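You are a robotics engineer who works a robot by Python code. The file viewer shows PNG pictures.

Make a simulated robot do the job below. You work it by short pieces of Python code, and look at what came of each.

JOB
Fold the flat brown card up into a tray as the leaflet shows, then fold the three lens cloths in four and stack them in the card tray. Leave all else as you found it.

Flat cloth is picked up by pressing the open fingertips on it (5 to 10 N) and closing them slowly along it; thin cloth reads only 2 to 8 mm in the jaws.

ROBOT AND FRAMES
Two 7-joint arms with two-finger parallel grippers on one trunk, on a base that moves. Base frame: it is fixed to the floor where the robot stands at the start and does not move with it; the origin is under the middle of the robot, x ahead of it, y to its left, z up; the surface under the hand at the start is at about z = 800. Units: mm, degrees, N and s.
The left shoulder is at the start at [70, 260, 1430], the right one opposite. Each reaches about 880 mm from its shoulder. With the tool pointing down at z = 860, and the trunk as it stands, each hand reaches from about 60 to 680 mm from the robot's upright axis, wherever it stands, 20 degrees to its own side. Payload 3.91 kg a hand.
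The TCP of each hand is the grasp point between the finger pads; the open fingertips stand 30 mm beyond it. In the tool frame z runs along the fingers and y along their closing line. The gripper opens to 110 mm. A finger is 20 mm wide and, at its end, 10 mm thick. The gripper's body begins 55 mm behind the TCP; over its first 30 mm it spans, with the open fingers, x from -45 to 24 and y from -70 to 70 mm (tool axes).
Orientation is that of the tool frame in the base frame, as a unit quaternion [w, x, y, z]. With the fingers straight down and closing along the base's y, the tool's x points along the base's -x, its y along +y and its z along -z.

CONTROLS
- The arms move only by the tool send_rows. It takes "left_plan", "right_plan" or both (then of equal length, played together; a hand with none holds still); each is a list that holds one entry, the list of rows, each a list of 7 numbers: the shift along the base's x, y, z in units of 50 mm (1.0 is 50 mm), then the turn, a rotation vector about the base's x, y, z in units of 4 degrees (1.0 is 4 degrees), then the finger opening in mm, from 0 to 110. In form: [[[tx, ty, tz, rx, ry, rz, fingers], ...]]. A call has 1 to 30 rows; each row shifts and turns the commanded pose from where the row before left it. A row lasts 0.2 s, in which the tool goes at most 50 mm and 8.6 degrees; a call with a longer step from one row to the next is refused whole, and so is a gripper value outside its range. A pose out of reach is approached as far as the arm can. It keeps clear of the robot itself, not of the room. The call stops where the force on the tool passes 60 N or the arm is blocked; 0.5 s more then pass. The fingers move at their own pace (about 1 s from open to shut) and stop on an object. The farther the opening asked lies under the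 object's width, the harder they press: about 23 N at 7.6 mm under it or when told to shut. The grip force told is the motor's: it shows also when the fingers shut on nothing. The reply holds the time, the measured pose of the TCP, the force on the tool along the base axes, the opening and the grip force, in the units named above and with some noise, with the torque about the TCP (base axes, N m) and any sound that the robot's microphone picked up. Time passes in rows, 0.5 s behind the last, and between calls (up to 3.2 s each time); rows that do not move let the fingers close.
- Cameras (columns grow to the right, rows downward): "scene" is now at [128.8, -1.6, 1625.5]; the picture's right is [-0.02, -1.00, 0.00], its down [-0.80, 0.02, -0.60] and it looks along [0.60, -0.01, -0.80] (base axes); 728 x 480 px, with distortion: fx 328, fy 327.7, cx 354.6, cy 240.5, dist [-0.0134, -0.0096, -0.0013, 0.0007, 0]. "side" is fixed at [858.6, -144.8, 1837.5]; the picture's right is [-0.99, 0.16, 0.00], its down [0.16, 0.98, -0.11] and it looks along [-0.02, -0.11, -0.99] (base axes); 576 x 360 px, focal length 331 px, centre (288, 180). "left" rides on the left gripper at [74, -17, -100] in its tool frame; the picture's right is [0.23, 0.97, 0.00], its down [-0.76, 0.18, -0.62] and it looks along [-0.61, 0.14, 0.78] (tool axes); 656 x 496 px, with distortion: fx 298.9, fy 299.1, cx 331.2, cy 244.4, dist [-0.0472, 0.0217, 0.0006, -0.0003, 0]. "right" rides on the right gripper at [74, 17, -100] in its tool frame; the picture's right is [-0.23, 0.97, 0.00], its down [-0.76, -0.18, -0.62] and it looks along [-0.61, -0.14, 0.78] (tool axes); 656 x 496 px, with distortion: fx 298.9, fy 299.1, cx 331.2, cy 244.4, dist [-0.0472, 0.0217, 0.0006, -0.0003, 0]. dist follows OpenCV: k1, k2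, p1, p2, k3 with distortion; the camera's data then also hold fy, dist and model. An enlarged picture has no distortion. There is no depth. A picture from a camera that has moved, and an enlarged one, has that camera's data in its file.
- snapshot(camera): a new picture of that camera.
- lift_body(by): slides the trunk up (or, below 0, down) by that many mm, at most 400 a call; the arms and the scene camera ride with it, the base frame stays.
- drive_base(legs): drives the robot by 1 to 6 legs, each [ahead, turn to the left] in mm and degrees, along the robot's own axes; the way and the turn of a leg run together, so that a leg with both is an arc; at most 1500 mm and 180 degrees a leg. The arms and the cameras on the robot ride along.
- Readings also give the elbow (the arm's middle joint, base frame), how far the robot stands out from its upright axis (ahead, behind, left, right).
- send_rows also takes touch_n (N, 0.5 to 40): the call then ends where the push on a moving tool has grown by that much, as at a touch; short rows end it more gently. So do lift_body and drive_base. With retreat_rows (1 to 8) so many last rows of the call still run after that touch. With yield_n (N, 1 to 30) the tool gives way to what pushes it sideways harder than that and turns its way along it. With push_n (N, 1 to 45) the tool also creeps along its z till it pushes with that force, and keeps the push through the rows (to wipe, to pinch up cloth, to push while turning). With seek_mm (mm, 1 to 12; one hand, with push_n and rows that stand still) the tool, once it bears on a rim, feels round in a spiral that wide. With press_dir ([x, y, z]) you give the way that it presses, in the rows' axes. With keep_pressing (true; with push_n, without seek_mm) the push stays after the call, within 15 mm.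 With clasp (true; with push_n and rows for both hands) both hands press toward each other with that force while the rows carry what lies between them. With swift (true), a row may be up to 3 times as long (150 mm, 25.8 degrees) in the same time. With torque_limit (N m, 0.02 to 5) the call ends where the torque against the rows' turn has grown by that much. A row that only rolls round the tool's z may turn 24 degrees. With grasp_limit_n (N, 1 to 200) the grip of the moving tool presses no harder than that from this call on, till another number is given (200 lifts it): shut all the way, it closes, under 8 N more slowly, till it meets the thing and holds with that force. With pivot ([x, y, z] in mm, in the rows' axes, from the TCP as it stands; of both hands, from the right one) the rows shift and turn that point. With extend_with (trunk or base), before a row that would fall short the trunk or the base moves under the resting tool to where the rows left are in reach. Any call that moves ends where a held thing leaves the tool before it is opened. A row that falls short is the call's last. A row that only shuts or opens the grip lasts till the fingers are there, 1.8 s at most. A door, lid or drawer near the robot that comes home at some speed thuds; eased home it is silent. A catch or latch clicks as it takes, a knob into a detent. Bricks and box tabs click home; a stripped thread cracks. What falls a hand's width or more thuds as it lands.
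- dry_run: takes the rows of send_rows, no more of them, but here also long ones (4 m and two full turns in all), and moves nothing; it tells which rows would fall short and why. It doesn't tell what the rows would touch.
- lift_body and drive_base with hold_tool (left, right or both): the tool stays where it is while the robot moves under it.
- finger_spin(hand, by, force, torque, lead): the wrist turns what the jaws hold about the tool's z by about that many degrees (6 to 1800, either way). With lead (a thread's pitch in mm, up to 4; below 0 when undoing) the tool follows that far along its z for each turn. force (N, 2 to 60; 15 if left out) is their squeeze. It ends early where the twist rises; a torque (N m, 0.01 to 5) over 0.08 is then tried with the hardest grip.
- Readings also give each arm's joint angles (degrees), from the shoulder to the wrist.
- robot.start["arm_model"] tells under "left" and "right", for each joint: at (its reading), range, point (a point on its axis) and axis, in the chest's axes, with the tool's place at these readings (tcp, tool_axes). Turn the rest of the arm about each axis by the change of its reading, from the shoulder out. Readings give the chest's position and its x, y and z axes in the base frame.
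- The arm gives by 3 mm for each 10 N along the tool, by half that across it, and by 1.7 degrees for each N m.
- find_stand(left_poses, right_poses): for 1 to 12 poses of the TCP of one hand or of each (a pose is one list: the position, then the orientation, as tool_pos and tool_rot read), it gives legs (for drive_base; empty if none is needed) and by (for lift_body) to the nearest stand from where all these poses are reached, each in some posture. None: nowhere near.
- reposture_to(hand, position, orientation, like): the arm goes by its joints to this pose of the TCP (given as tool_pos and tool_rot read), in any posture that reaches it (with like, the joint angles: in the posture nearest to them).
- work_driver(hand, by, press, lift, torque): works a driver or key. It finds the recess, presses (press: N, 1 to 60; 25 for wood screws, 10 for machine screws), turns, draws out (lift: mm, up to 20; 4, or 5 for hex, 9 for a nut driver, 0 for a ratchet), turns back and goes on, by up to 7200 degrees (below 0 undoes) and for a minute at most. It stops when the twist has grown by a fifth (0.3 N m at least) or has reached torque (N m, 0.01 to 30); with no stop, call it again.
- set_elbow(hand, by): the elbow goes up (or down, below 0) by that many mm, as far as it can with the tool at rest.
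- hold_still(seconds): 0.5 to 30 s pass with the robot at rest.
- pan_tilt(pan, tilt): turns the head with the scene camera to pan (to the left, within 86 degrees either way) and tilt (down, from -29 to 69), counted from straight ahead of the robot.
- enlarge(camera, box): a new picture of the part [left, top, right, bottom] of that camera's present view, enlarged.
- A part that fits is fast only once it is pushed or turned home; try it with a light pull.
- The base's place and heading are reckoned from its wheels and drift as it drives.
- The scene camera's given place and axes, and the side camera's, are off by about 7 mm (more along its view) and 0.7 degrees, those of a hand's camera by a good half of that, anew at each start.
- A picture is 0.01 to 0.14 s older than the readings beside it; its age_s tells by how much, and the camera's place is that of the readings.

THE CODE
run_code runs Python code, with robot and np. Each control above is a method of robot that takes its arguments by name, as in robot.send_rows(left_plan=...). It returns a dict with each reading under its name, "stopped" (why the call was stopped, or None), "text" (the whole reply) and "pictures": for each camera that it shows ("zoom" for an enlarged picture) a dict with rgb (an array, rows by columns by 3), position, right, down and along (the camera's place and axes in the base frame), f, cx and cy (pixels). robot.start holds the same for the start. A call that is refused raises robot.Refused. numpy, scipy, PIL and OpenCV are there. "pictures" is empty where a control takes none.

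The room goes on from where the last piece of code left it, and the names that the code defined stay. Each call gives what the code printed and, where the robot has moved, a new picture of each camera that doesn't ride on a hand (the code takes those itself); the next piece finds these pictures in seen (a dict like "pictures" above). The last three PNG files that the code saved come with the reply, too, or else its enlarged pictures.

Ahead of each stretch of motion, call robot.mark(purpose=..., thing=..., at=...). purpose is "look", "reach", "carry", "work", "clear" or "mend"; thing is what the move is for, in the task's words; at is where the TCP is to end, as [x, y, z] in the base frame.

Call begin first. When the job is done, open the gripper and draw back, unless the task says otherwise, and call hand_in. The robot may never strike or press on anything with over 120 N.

Request:
begin()

```text
The code runs in /workdir/runs/start0.
t: 0.0
left_tool_pos: [483.5, 128.2, 982.7]
left_tool_rot: [0.0, 0.0, 1.0, 0.0]
left_wrist_force: [0.0, 0.0, 0.0]
left_ft_torque: [0.0, 0.0, 0.0]
left_gripper_width: 110.0
left_grip_force: 0.1
left_joint angles: [15.2, -8.9, -9.4, 96.9, -15.0, -114.1, 25.2]
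left_elbow: [197.0, 196.0, 1078.0]
right_tool_pos: [496.7, -234.8, 911.9]
right_tool_rot: [0.0, 0.001, 1.0, 0.0]
right_wrist_force: [0.0, 0.0, 0.0]
right_ft_torque: [0.0, 0.0, 0.0]
right_gripper_width: 110.0
right_grip_force: 0.1
right_joint angles: [13.4, -0.8, -3.2, 88.4, -0.6, -101.8, 3.9]
right_elbow: [188.0, -253.0, 1069.0]
trunk travel left (down, up): [-940.0, 0.0]
robot x, y, heading: [-1.7, -2.5, 0.0]
stands out: [540.0, 280.0, 320.0, 320.0]
chest position: [0.3, -0.1, 1429.9]
chest axes: [[1.0, 0.0, -0.0001], [0.0, 1.0, 0.0], [0.0001, 0.0, 1.0]]
head pan, tilt: [-1.1, 53.4]
at 0 s; pictures: scene, side
```

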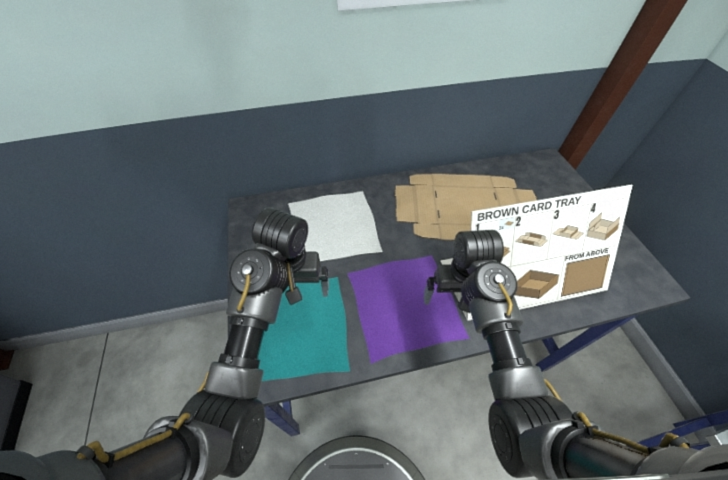

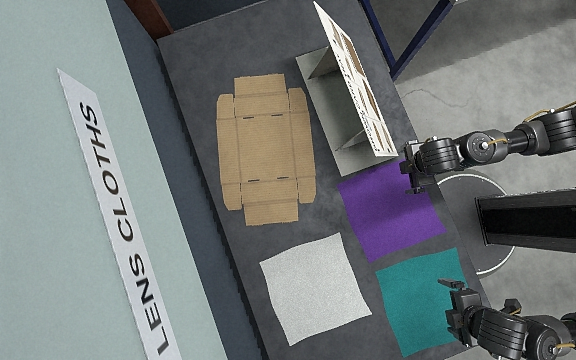

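```python
from PIL import Image
import os
def save(p,name,scale=1):
    im=Image.fromarray(p['rgb'])
    if scale!=1: im=im.resize((int(im.width*scale),int(im.height*scale)),Image.LANCZOS)
    im.save(name)
print(robot.start.keys())
z1=robot.enlarge(camera='scene',box=[440,170,650,320]); save(z1['pictures']['zoom'],'z1.png')
z2=robot.enlarge(camera='side',box=[190,60,350,240]); save(z2['pictures']['zoom'],'z2.png')
r=robot.snapshot(camera='right'); save(r['pictures']['right'],'r.png')
print({k:v for k,v in z2['pictures']['zoom'].items() if k!='rgb'}, z2['pictures']['zoom']['rgb'].shape)
print(r['text'])
print(robot.start['arm_model'])
```

```text
dict_keys(['stopped', 'text', 't', 'left_tool_pos', 'left_tool_rot', 'left_wrist_force', 'left_ft_torque', 'left_gripper_width', 'left_grip_force', 'left_joint angles', 'left_elbow', 'right_tool_pos', 'right_tool_rot', 'right_wrist_force', 'right_ft_torque', 'right_gripper_width', 'right_grip_force', 'right_joint angles', 'right_elbow', 'trunk travel left (down, up)', 'robot x, y, heading', 'stands out', 'chest position', 'chest axes', 'head pan, tilt', 'pictures', 'arm_model'])
{'position': array([ 858.6, -144.8, 1837.5]), 'right': array([-0.9876,  0.1569,  0.    ]), 'down': array([ 0.1559,  0.9814, -0.1121]), 'along': array([-0.0176, -0.1108, -0.9937]), 'f': 661.4, 'cx': 324.0, 'cy': 240.0, 'age_s': 0.067} (360, 576, 3)
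taken
{'left': {'at': [15.16, -8.93, -9.37, 96.88, -15.01, -114.09, 25.18], 'range': [[-66.0, 170.0], [-23.0, 147.0], [-147.0, 147.0], [2.0, 144.0], [-84.0, 84.0], [-115.0, 115.0], [-172.0, 172.0]], 'point': [[69.8, 187.9, 0.1], [69.8, 260.2, 0.1], [99.1, 242.6, -108.2], [196.9, 196.5, -352.0], [419.1, 158.3, -288.7], [483.1, 128.2, -257.0], [483.1, 128.2, -312.0]], 'axis': [[0.0, -1.0, 0.0], [0.9652, 0.0, 0.2616], [-0.2584, 0.1553, 0.9535], [-0.1972, -0.9747, 0.1053], [-0.3698, 0.1735, 0.9128], [-0.4257, -0.9049, -0.0005], [-0.0005, -0.0003, 1.0]], 'slides': [False, False, False, False, False, False, False], 'tcp': [483.2, 128.3, -447.0], 'tool_axes': [[-1.0, 0.0002, -0.0005], [0.0002, 1.0, 0.0003], [0.0005, 0.0003, -1.0]]}, 'right': {'at': [13.37, -0.83, -3.16, 88.4, -0.55, -101.77, 3.88], 'range': [[-66.0, 170.0], [-23.0, 147.0], [-147.0, 147.0], [2.0, 144.0], [-84.0, 84.0], [-115.0, 115.0], [-172.0, 172.0]], 'point': [[69.8, -187.7, 0.1], [69.8, -260.1, 0.1], [96.1, -258.4, -110.3], [187.4, -252.9, -360.8], [420.6, -239.6, -343.7], [496.3, -234.6, -327.8], [496.3, -234.6, -382.8]], 'axis': [[0.0, -1.0, 0.0], [-0.9729, 0.0, -0.2313], [0.2313, 0.0145, -0.9728], [0.0569, -0.9984, -0.0013], [0.2041, 0.0129, -0.9789], [0.0663, -0.9978, 0.0006], [0.0006, -0.0006, -1.0]], 'slides': [False, False, False, False, False, False, False], 'tcp': [496.4, -234.7, -517.8], 'tool_axes': [[-1.0, 0.0013, -0.0006], [0.0013, 1.0, -0.0006], [0.0006, -0.0006, -1.0]]}}
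at 0 s; pictures: z1.png, z2.png, r.png
```

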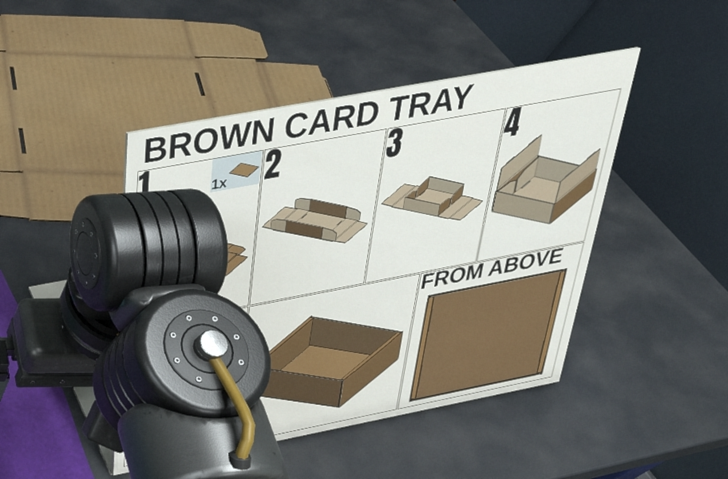

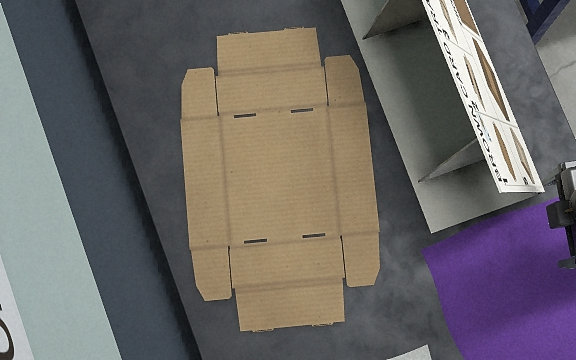

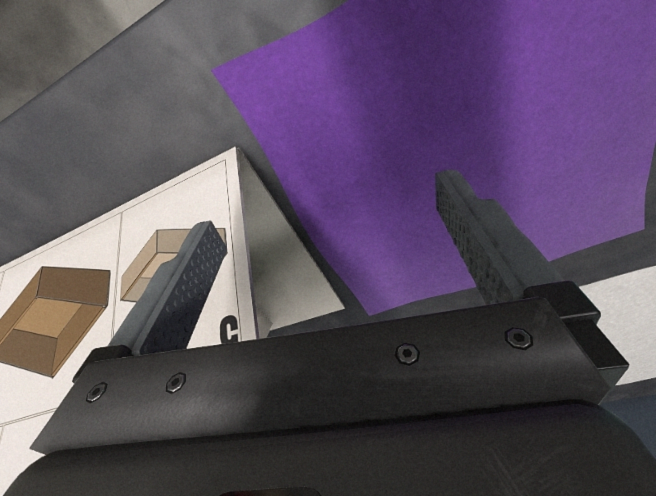

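```python
z1=robot.enlarge(camera='scene',box=[505,200,630,262]); save(z1['pictures']['zoom'],'z1.png',1.5)
z2=robot.enlarge(camera='scene',box=[500,245,620,315]); save(z2['pictures']['zoom'],'z2.png',1.5)
z3=robot.enlarge(camera='right',box=[0,140,300,380]); save(z3['pictures']['zoom'],'z3.png',1.5)
```

```text
at 0 s; pictures: z1.png, z2.png, z3.png
```

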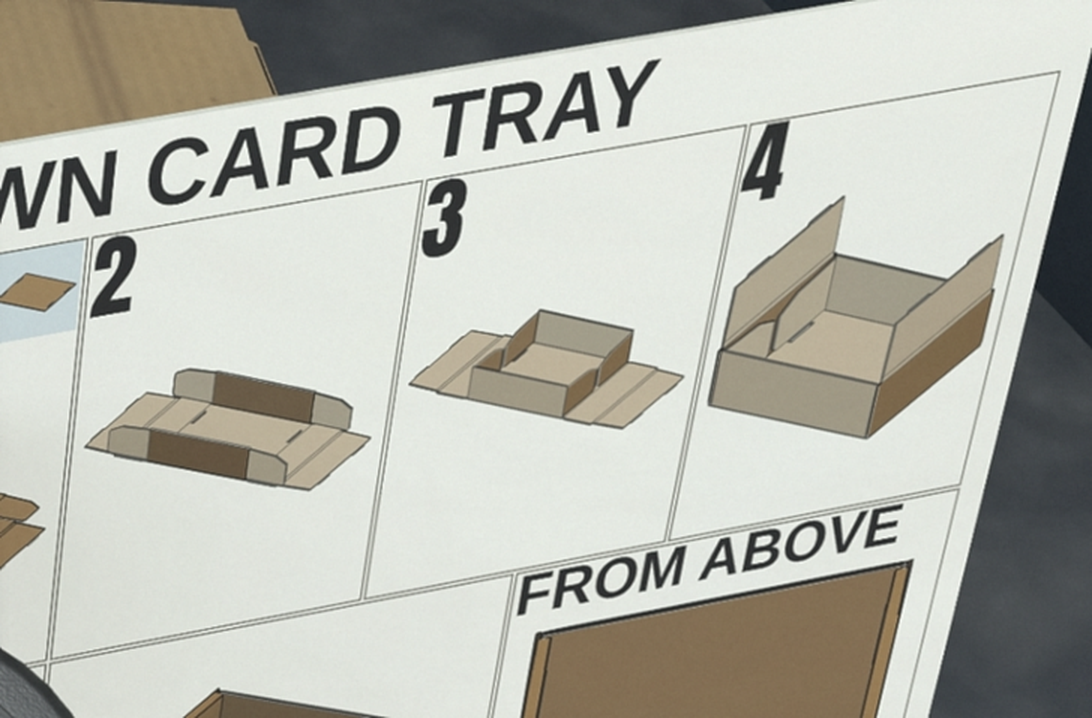

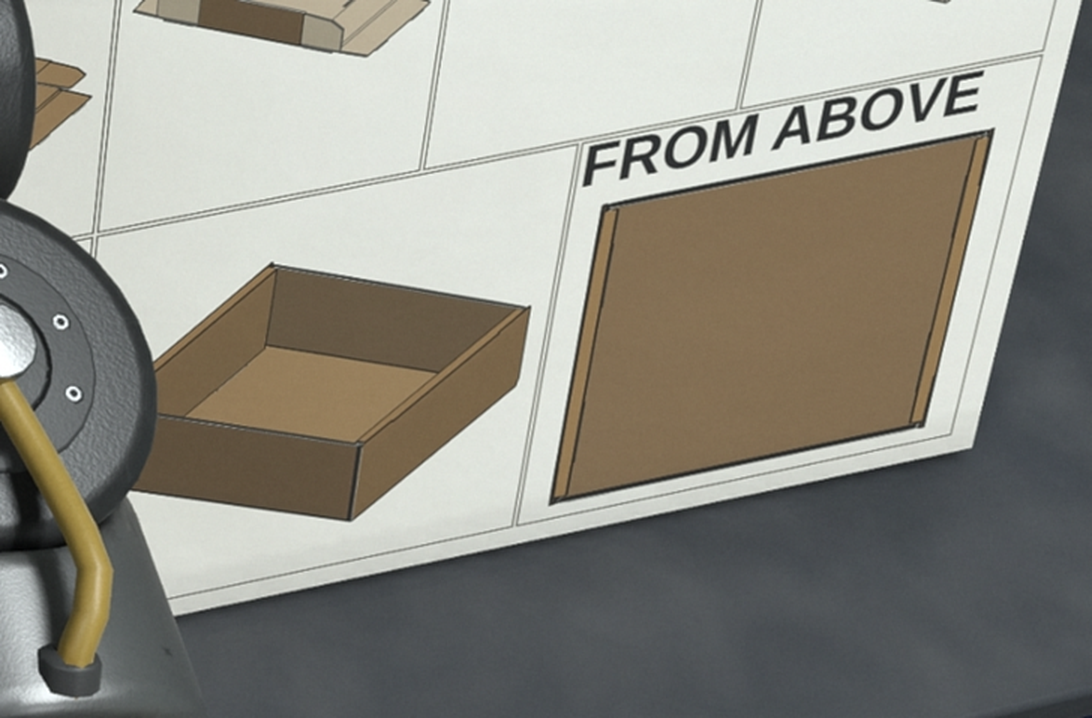

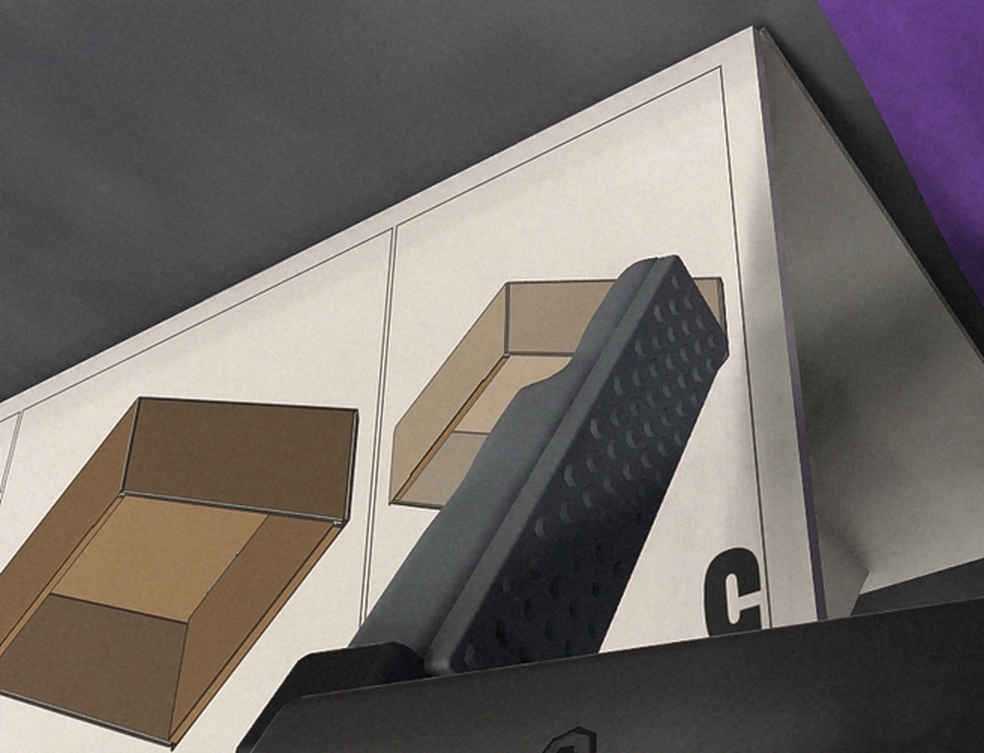

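```python
def cam(p): return {k:(v.copy() if hasattr(v,'copy') else v) for k,v in p.items() if k!='rgb'}
A=robot.enlarge(camera='side',box=[205,65,325,140])['pictures']['zoom']; save(A,'z1.png',2)
B=robot.enlarge(camera='side',box=[205,160,325,235])['pictures']['zoom']; save(B,'z2.png',2)
C=robot.enlarge(camera='scene',box=[385,160,545,260])['pictures']['zoom']; save(C,'z3.png',1.6)
for p in (A,B,C): print(cam(p),p['rgb'].shape)
print(cam(robot.start['pictures']['scene']));print(cam(robot.start['pictures']['side']))
```

```text
{'position': array([ 858.6, -144.8, 1837.5]), 'right': array([-0.9876,  0.1569,  0.    ]), 'down': array([ 0.1559,  0.9814, -0.1121]), 'along': array([-0.0176, -0.1108, -0.9937]), 'f': 1587.3, 'cx': 398.4, 'cy': 552.0, 'age_s': 0.067} (360, 576, 3)
{'position': array([ 858.6, -144.8, 1837.5]), 'right': array([-0.9876,  0.1569,  0.    ]), 'down': array([ 0.1559,  0.9814, -0.1121]), 'along': array([-0.0176, -0.1108, -0.9937]), 'f': 1587.3, 'cx': 398.4, 'cy': 96.0, 'age_s': 0.067} (360, 576, 3)
{'position': array([ 1.2880e+02, -1.6000e+00,  1.6255e+03]), 'right': array([-0.019 , -0.9998,  0.    ]), 'down': array([-0.8029,  0.0153, -0.5959]), 'along': array([ 0.5958, -0.0113, -0.8031]), 'f': 1483.9, 'cx': -137.7, 'cy': 377.4, 'age_s': 0.021} (479, 728, 3)
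{'position': array([ 1.2880e+02, -1.6000e+00,  1.6255e+03]), 'right': array([-0.019 , -0.9998,  0.    ]), 'down': array([-0.8029,  0.0153, -0.5959]), 'along': array([ 0.5958, -0.0113, -0.8031]), 'f': 328.0, 'cx': 354.6, 'cy': 240.5, 'fy': 327.7, 'dist': array([-0.0134, -0.0096, -0.0013,  0.0007,  0.    ]), 'model': 'radial', 'age_s': 0.021}
{'position': array([ 858.6, -144.8, 1837.5]), 'right': array([-0.9876,  0.1569,  0.    ]), 'down': array([ 0.1559,  0.9814, -0.1121]), 'along': array([-0.0176, -0.1108, -0.9937]), 'f': 330.7, 'cx': 288.0, 'cy': 180.0, 'age_s': 0.067}
at 0 s; pictures: z1.png, z2.png, z3.png
```

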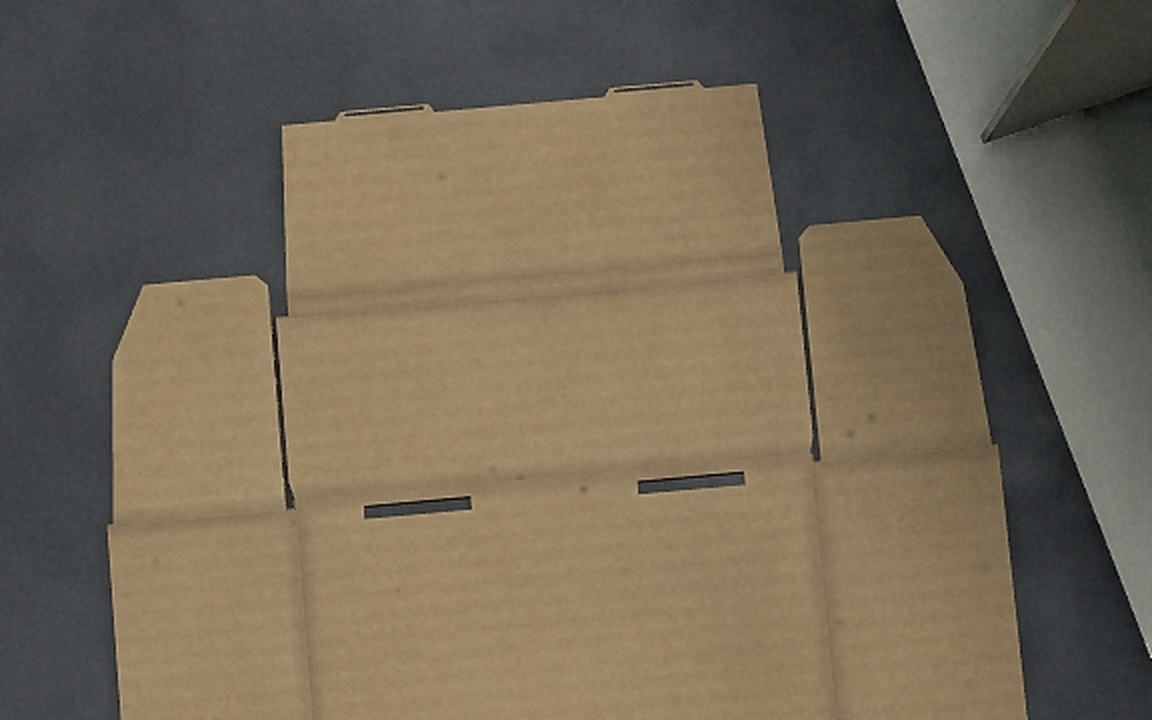

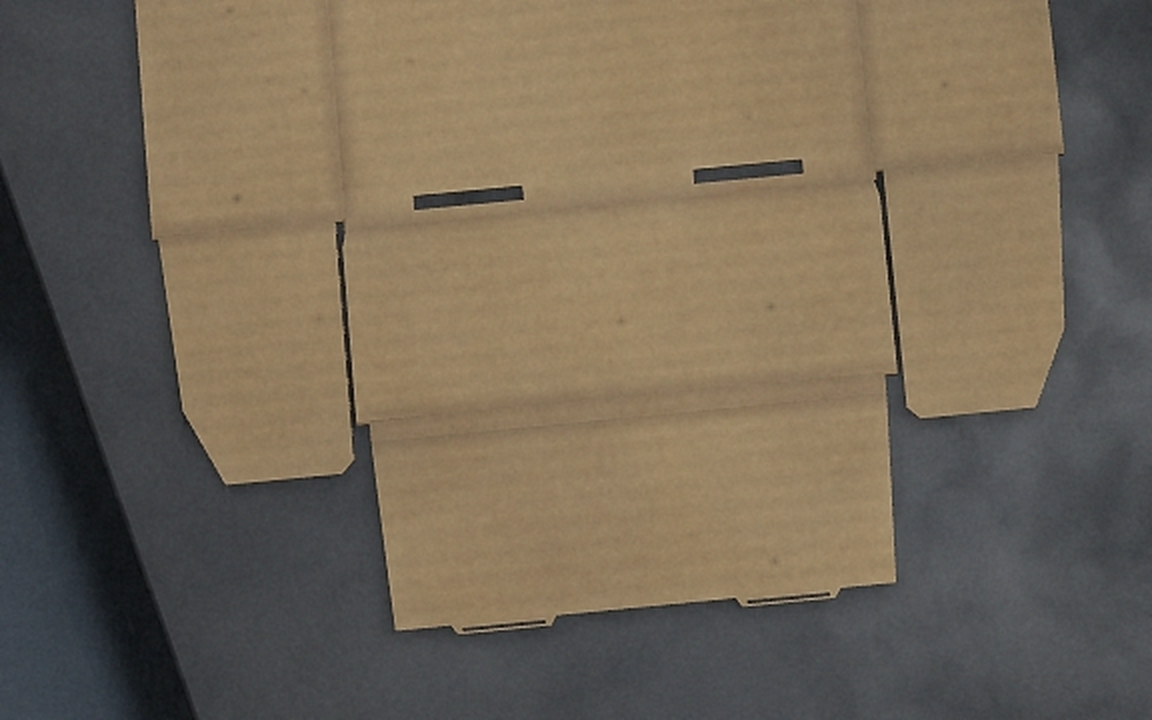

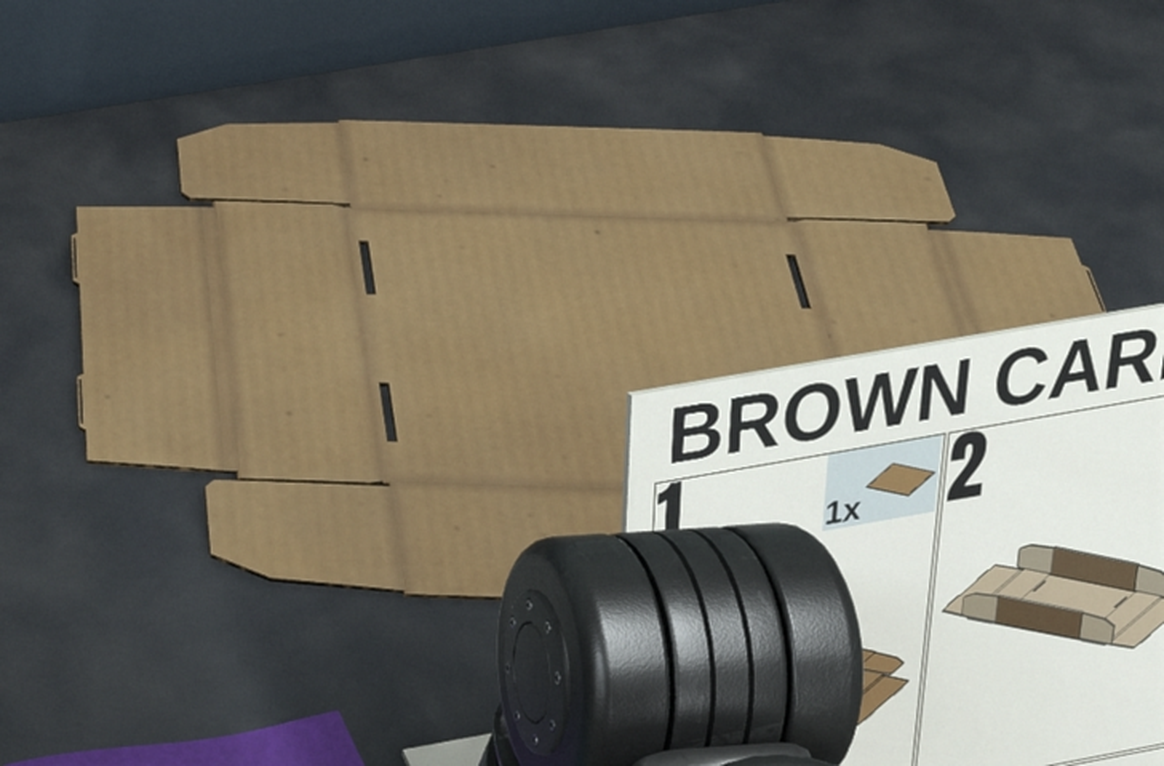

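```python
import cv2
np.set_printoptions(precision=1,suppress=True,linewidth=160)
def ray(c,u,v):
    if 'dist' in c:
        K=np.array([[c['f'],0,c['cx']],[0,c.get('fy',c['f']),c['cy']],[0,0,1]])
        x,y=cv2.undistortPoints(np.array([[[u,v]]],float),K,np.array(c['dist'],float))[0,0]
    else:
        x=(u-c['cx'])/c['f'];y=(v-c['cy'])/c['f']
    d=np.array(c['right'])*x+np.array(c['down'])*y+np.array(c['along'])
    return np.array(c['position'],float),d/np.linalg.norm(d)
def hit(c,u,v,z=800,s=1):
    o,d=ray(c,u/s,v/s); return o+d*(z-o[2])/d[2]
def proj(c,P):
    P=np.atleast_2d(P)-np.array(c['position'])
    X=np.stack([P@c['right'],P@c['down'],P@c['along']],1)
    K=np.array([[c['f'],0,c['cx']],[0,c.get('fy',c['f']),c['cy']],[0,0,1]])
    return cv2.projectPoints(X,np.zeros(3),np.zeros(3),K,np.array(c.get('dist',np.zeros(5)),float))[0][:,0]
def tri(*obs):
    M=np.zeros((3,3));b=np.zeros(3);rs=[]
    for c,u,v,s in obs:
        o,d=ray(c,u/s,v/s);Q=np.eye(3)-np.outer(d,d);M+=Q;b+=Q@o;rs.append((o,Q))
    P=np.linalg.solve(M,b)
    return P,[round(float(np.linalg.norm(Q@(P-o))),1) for o,Q in rs]
ptsA=dict(inner_far=(283,126),inner_near=(757,85),outer_far=(277,317),outer_near=(797,272),base_far=(294,508),base_near=(816,460),wall_far=(108,524),wall_near=(998,445),earF1=(143,285),earF2=(256,276),earF3=(113,360),earN1=(921,216),earN2=(808,226),earN3=(964,282),s1a=(364,512),s1b=(471,502),s2a=(638,487),s2b=(745,478),tab1=(385,108),tab2=(654,84))
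ptsB=dict(inner_far=(395,630),inner_near=(896,582),outer_far=(357,424),outer_near=(897,374),base_far=(342,222),base_near=(879,172),wall_far=(152,239),wall_near=(1063,154),earF1=(226,484),earF2=(343,473),earF3=(182,410),earN1=(1037,407),earN2=(920,418),earN3=(1065,329),s1a=(414,203),s1b=(523,192),s2a=(694,177),s2b=(803,166),tab1=(505,630),tab2=(790,603))
WA={k:hit(A,*v,802,2) for k,v in ptsA.items()};WB={k:hit(B,*v,802,2) for k,v in ptsB.items()}
cen=(WA['base_far']+WA['base_near']+WB['base_far']+WB['base_near'])/4
ev=(WB['base_far']+WB['base_near']-WA['base_far']-WA['base_near']);ev/=np.linalg.norm(ev);eu=np.array([ev[1],-ev[0],0])
print(cen,np.degrees(np.arctan2(eu[1],eu[0])))
for k in WA: print(k,WA[k],WB[k],np.array([(WA[k]-cen)@eu,(WA[k]-cen)@ev]),np.array([(WB[k]-cen)@eu,(WB[k]-cen)@ev]))
print('tri')
print(tri((B,395,630,2),(C,77,207,1.6)),tri((B,896,582,2),(C,87,460,1.6)),tri((B,152,239,2),(C,339,120,1.6)),tri((A,283,126,2),(C,1072,238,1.6)),tri((A,108,524,2),(C,761,133,1.6)))
S=robot.start['pictures']['scene'];D=robot.start['pictures']['side']
print('scene card',hit(C,77,207,802,1.6),hit(C,87,460,802,1.6),hit(C,1072,238,802,1.6))
print('table',[hit(S,*p) for p in [(229,196),(558,149),(689,297),(265,402)]],[hit(D,*p) for p in [(158,39),(270,360),(358,0),(485,330)]])
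print('white',[hit(S,*p) for p in [(289,202),(364,191),(382,252)]],[hit(D,*p) for p in [(260,262),(339,232),(372,313),(290,346)]])
print('purple',[hit(S,*p) for p in [(349,272),(434,256),(468,337),(371,362)]],[hit(D,*p) for p in [(336,182),(446,231),(369,262)]])
print('teal',[hit(S,*p) for p in [(338,277),(350,371),(263,380)]],[hit(D,*p) for p in [(376,271),(456,248),(408,355)]])
print('leaflet top',tri((S,472,211,1),(D,381,156,1)),tri((S,632,185,1),(D,314,2,1)))
print('leaflet base',[hit(D,*p) for p in [(296,57),(340,176),(397,156)]],hit(S,608,290))
```

```text
[ 894.2 -374.   802. ] -3.608535714493967
inner_far [ 960.3 -618.2  802. ] [ 990.9 -139.9  802. ] [  81.4 -239.6] [ 81.8 239.7]
inner_near [ 798.9 -607.3  802. ] [ 828.5 -129.7  802. ] [ -80.4 -238.8] [-80.9 239.7]
outer_far [ 971.7 -551.9  802. ] [ 993.6 -207.7  802. ] [  88.5 -172.7] [ 88.8 172.3]
outer_near [ 795.8 -540.   802. ] [ 817.4 -196.1  802. ] [ -87.8 -171.8] [-87.8 172.7]
base_far [ 975.2 -485.4  802. ] [ 989.1 -273.9  802. ] [  87.9 -106. ] [ 88.5 105.9]
base_near [ 799.7 -474.3  802. ] [ 812.6 -262.6  802. ] [ -87.9 -106. ] [-88.5 106.1]
wall_far [1037.6 -489.7  802. ] [1051.4 -278.1  802. ] [ 150.4 -106.4] [150.9 105.6]
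wall_near [ 738.5 -469.8  802. ] [ 751.9 -258.9  802. ] [-149.3 -105.4] [-149.2  105.9]
earF1 [1014.8 -570.1  802. ] [1038.4 -195.1  802. ] [ 132.8 -188.1] [132.7 187.7]
earF2 [ 976.7 -567.3  802. ] [1000.3 -192.6  802. ] [  94.5 -187.7] [ 94.6 187.7]
earF3 [1028.3 -545.8  802. ] [1049.2 -221.1  802. ] [ 144.7 -162.9] [145.2 162.4]
earN1 [ 751.2 -552.8  802. ] [ 774.  -178.4  802. ] [-131.5 -187.4] [-132.2  187.7]
earN2 [ 789.5 -555.3  802. ] [ 812.3 -180.8  802. ] [ -93.  -187.5] [-93.9 187.7]
earN3 [ 740.5 -527.6  802. ] [ 760.8 -202.   802. ] [-143.6 -163. ] [-143.9  163.3]
s1a [ 952.2 -480.3  802. ] [ 964.9 -276.4  802. ] [  64.7 -102.4] [ 64.4 101.9]
s1b [ 916.3 -478.1  802. ] [ 929.  -274.4  802. ] [  28.7 -102.5] [ 28.5 101.7]
s2a [ 860.2 -474.4  802. ] [ 872.8 -270.5  802. ] [ -27.6 -102.3] [-27.8 102. ]
s2b [ 824.3 -471.9  802. ] [ 836.9 -268.4  802. ] [ -63.6 -102.1] [-63.8 101.8]
tab1 [ 925.1 -619.1  802. ] [ 955.8 -134.4  802. ] [  46.4 -242.7] [ 46.4 243.1]
tab2 [ 833.4 -613.2  802. ] [ 863.4 -128.4  802. ] [ -45.5 -242.5] [-46.1 243.2]
tri
(array([ 988.6, -152.6,  797.4]), [13.1, 13.1]) (array([ 825.4, -142.2,  796.7]), [12.8, 12.8]) (array([1049.2, -292.1,  796.4]), [13.6, 13.6]) (array([ 957. , -636.9,  794.1]), [14.4, 14.4]) (array([1035.5, -505.8,  794.5]), [13.5, 13.5])
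scene card [ 980.5 -164.4  802. ] [ 818.1 -153.7  802. ] [ 949.9 -647.5  802. ]
table [array([943. , 422.1, 800. ]), array([1179.2, -831.7,  800. ]), array([ 521.4, -958.8,  800. ]), array([280.7, 202.4, 800. ])] [array([1192.2, -792.9,  800. ]), array([977.6, 263.3, 800. ]), array([ 512.1, -825.3,  800. ]), array([327. , 280.1, 800. ])]
white [array([910.2, 209. , 800. ]), array([958.2, -50.5, 800. ]), array([695.8, -96.1, 800. ])] [array([964.9, -23.7, 800. ]), array([709.4, -75.3, 800. ]), array([653.1, 178.6, 800. ]), array([912.6, 233.4, 800. ])]
purple [array([626.7,   5.4, 800. ]), array([ 678. , -252.5,  800. ]), array([ 425.3, -299.6,  800. ]), array([367.3, -46.4, 800. ])] [array([ 691.7, -230.5,  800. ]), array([381. , -26.3, 800. ]), array([634.3,  28.9, 800. ])]
teal [array([610.4,  37.4, 800. ]), array([346.8,   5.5, 800. ]), array([329.3, 213.9, 800. ])] [array([618.1,  58.7, 800. ]), array([361.4,  29.4, 800. ]), array([569.5, 313.8, 800. ])]
leaflet top (array([ 616.9, -262.8, 1073.4]), [11.5, 11.5]) (array([ 702.9, -682.7, 1060.5]), [14.3, 14.3])
leaflet base [array([ 750.2, -659.2,  800. ]), array([ 675.9, -247.3,  800. ]), array([ 485.5, -282. ,  800. ])] [ 551.  -730.5  800. ]
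at 0 s; pictures: none, as the robot has not moved
```

```python
E=robot.enlarge(camera='side',box=[270,0,576,290])['pictures']['zoom']; save(E,'z1.png',2)
F=robot.enlarge(camera='scene',box=[230,260,728,480])['pictures']['zoom']; save(F,'z2.png',1.7)
G=robot.enlarge(camera='right',box=[400,140,560,300])['pictures']['zoom']; save(G,'z3.png',1.3)
print(cam(E),E['rgb'].shape,cam(F),F['rgb'].shape,cam(G))
```

```text
{'position': array([ 858.6, -144.8, 1837.5]), 'right': array([-1. ,  0.2,  0. ]), 'down': array([ 0.2,  1. , -0.1]), 'along': array([-0. , -0.1, -1. ]), 'f': 410.5, 'cx': 218.5, 'cy': 223.4, 'age_s': 0.067} (360, 576, 3) {'position': array([ 128.8,   -1.6, 1625.5]), 'right': array([-0., -1.,  0.]), 'down': array([-0.8,  0. , -0.6]), 'along': array([ 0.6, -0. , -0.8]), 'f': 451.6, 'cx': 174.6, 'cy': 110.5, 'age_s': 0.021} (479, 728, 3) {'position': array([ 422.6, -217.4, 1011. ]), 'right': array([ 0.2,  1. , -0. ]), 'down': array([ 0.8, -0.2,  0.6]), 'along': array([ 0.6, -0.1, -0.8]), 'f': 916.3, 'cx': -137.2, 'cy': 327.9, 'age_s': 0.019}
at 0 s; pictures: z1.png, z2.png, z3.png
```

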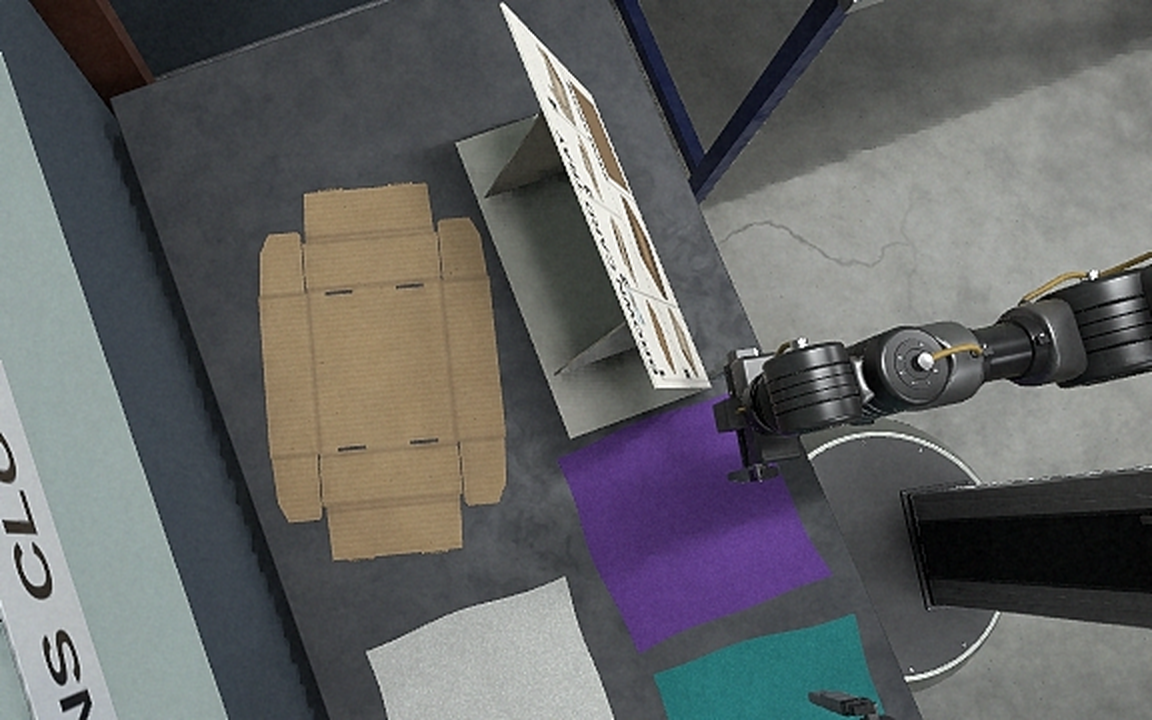

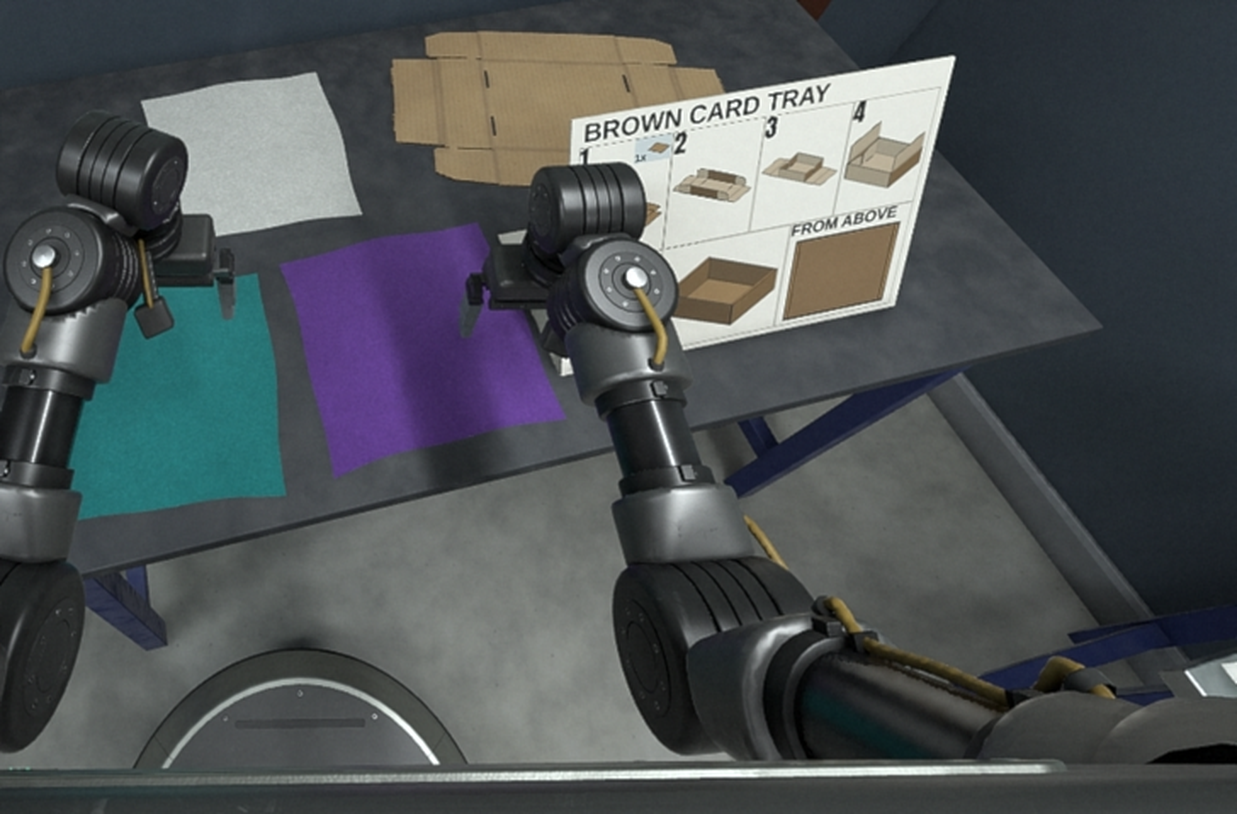

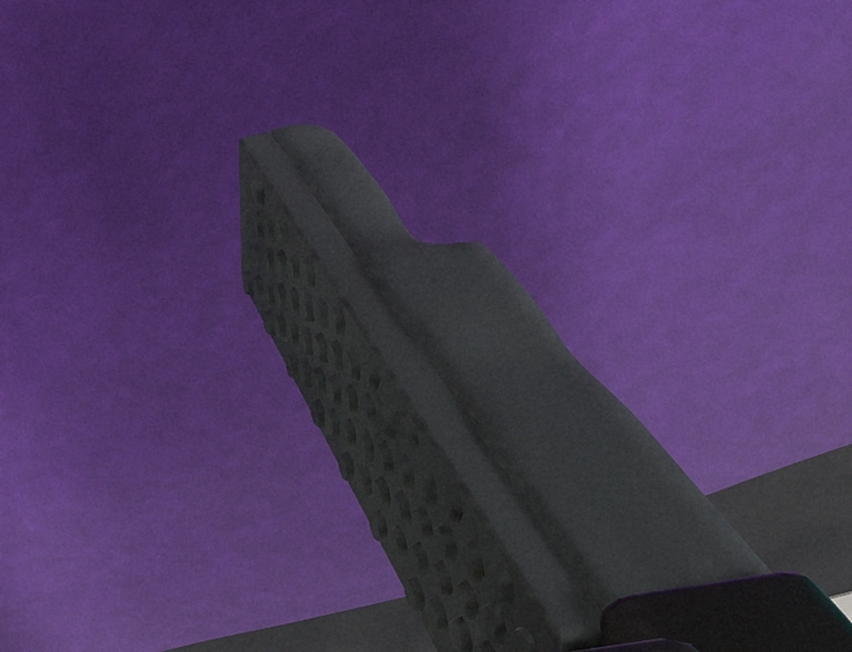

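```python
robot.mark(purpose='look',thing='floor to the right of the robot',at=[496.7,-234.8,911.9])
r=robot.pan_tilt(pan=-55,tilt=53)
print(r['text'])
```

```text
t: 1.6
left_tool_pos: [483.5, 128.1, 982.7]
left_tool_rot: [0.0, 0.0, 1.0, 0.0]
left_wrist_force: [0.1, -0.1, 0.1]
left_ft_torque: [0.02, 0.02, 0.0]
left_gripper_width: 110.0
left_grip_force: 0.0
left_joint angles: [15.2, -8.9, -9.4, 96.9, -15.0, -114.1, 25.2]
left_elbow: [197.0, 196.0, 1078.0]
right_tool_pos: [496.7, -234.8, 911.8]
right_tool_rot: [0.0, 0.001, 1.0, 0.0]
right_wrist_force: [0.0, 0.0, 0.1]
right_ft_torque: [-0.01, 0.0, -0.01]
right_gripper_width: 110.0
right_grip_force: 0.1
right_joint angles: [13.4, -0.8, -3.2, 88.4, -0.6, -101.8, 3.9]
right_elbow: [188.0, -253.0, 1069.0]
trunk travel left (down, up): [-940.0, 0.0]
robot x, y, heading: [-1.7, -2.5, 0.0]
stands out: [540.0, 280.0, 320.0, 320.0]
chest position: [0.3, -0.1, 1429.9]
chest axes: [[1.0, 0.0, -0.0002], [0.0, 1.0, 0.0], [0.0002, 0.0, 1.0]]
head pan, tilt: [-55.0, 52.9]
at 2 s; pictures: scene, side
```

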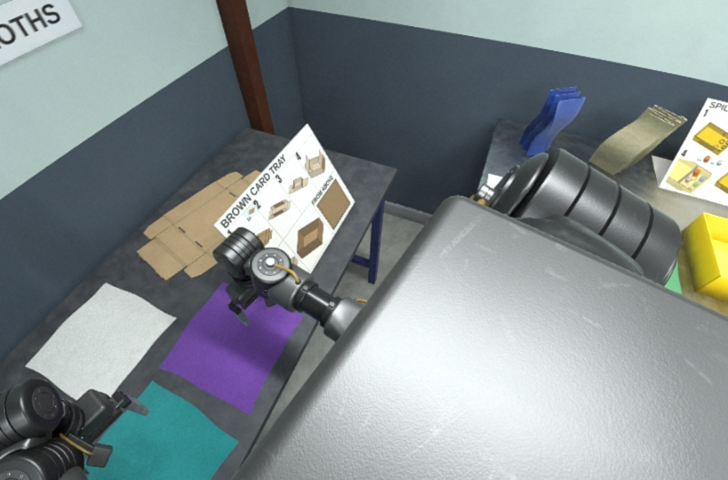

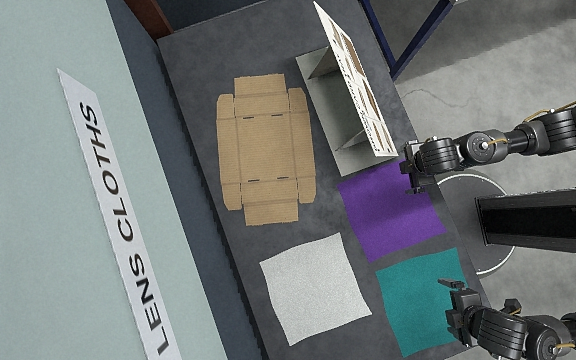

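```python
S2=seen['scene']
print('side: other leg foot',hit(E,700,195,0,2),hit(E,620,0,0,2),'top?',hit(E,850,0,780,2))
print('scene F: my right leg foot',hit(F,735,490,0,1.7),hit(F,760,440,0,1.7),'left leg foot',hit(F,155,645,0,1.7),'other foot',hit(F,985,675,0,1.7),'wall foot',hit(F,1150,690,0,1.7),hit(F,930,395,0,1.7))
print('S2 table corners',hit(S2,396,169),hit(S2,248,128),'leg foot',hit(S2,372,283,0),'other table',hit(S2,497,120),hit(S2,478,195),hit(S2,728,175),hit(S2,690,290))
print('column',hit(E,903,492,250,2),hit(E,926,610,250,2),'ring',hit(E,870,432,250,2),hit(E,910,680,250,2),hit(E,1000,570,250,2))
print('S2 card',[hit(S2,*p,802) for p in [(138,251),(166,279)]], 'white',hit(S2,106,283),hit(S2,176,318),'purple',hit(S2,160,366),hit(S2,251,413))
H=robot.enlarge(camera='scene',box=[330,70,728,330])['pictures']['zoom']; save(H,'z1.png',1.5)
I=robot.enlarge(camera='scene',box=[125,110,375,290])['pictures']['zoom']; save(I,'z2.png',1.6)
L=robot.snapshot(camera='left')['pictures']['left']; save(L,'z3.png',1.5)
print(cam(S2))
```

```text
side: other leg foot [ 127.3 -837.3    0. ] [  223.1 -1346.4     0. ] top? [ 179.2 -786.5  780. ]
scene F: my right leg foot [ 550.1 -903.8    0. ] [ 650.6 -993.5   -0. ] left leg foot [299.  254.6   0. ] other foot [  224.2 -1237.1     0. ] wall foot [  196.3 -1517.4     0. ] [  741.8 -1404.3     0. ]
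S2 table corners [ 519.6 -944.1  800. ] [1173.4 -809.4  800. ] leg foot [ 546.2 -881.1    0. ] other table [  321.5 -1478.8   800. ] [ 211.8 -991.5  800. ] [ -551.9 -1665.8   800. ] [-446.8 -984.7  800. ]
column [-45.7 -93.5 250. ] [-39.6 132.9 250. ] ring [  -7.9 -218.   250. ] [ 19.1 255.1 250. ] [-196.2   81.5  250. ]
S2 card [array([ 979.2, -156.1,  802. ]), array([ 821.6, -145. ,  802. ])] white [956.7 -34.1 800. ] [697.4 -85.5 800. ] purple [624.1  18.  800. ] [364.3 -38.4 800. ]
{'position': array([  95.6,  -65. , 1626.1]), 'right': array([-0.8, -0.6,  0. ]), 'down': array([-0.5,  0.7, -0.6]), 'along': array([ 0.3, -0.5, -0.8]), 'f': 328.0, 'cx': 354.6, 'cy': 240.5, 'fy': 327.7, 'dist': array([-0., -0., -0.,  0.,  0.]), 'model': 'radial', 'age_s': 0.02}
at 2 s; pictures: z1.png, z2.png, z3.png
```

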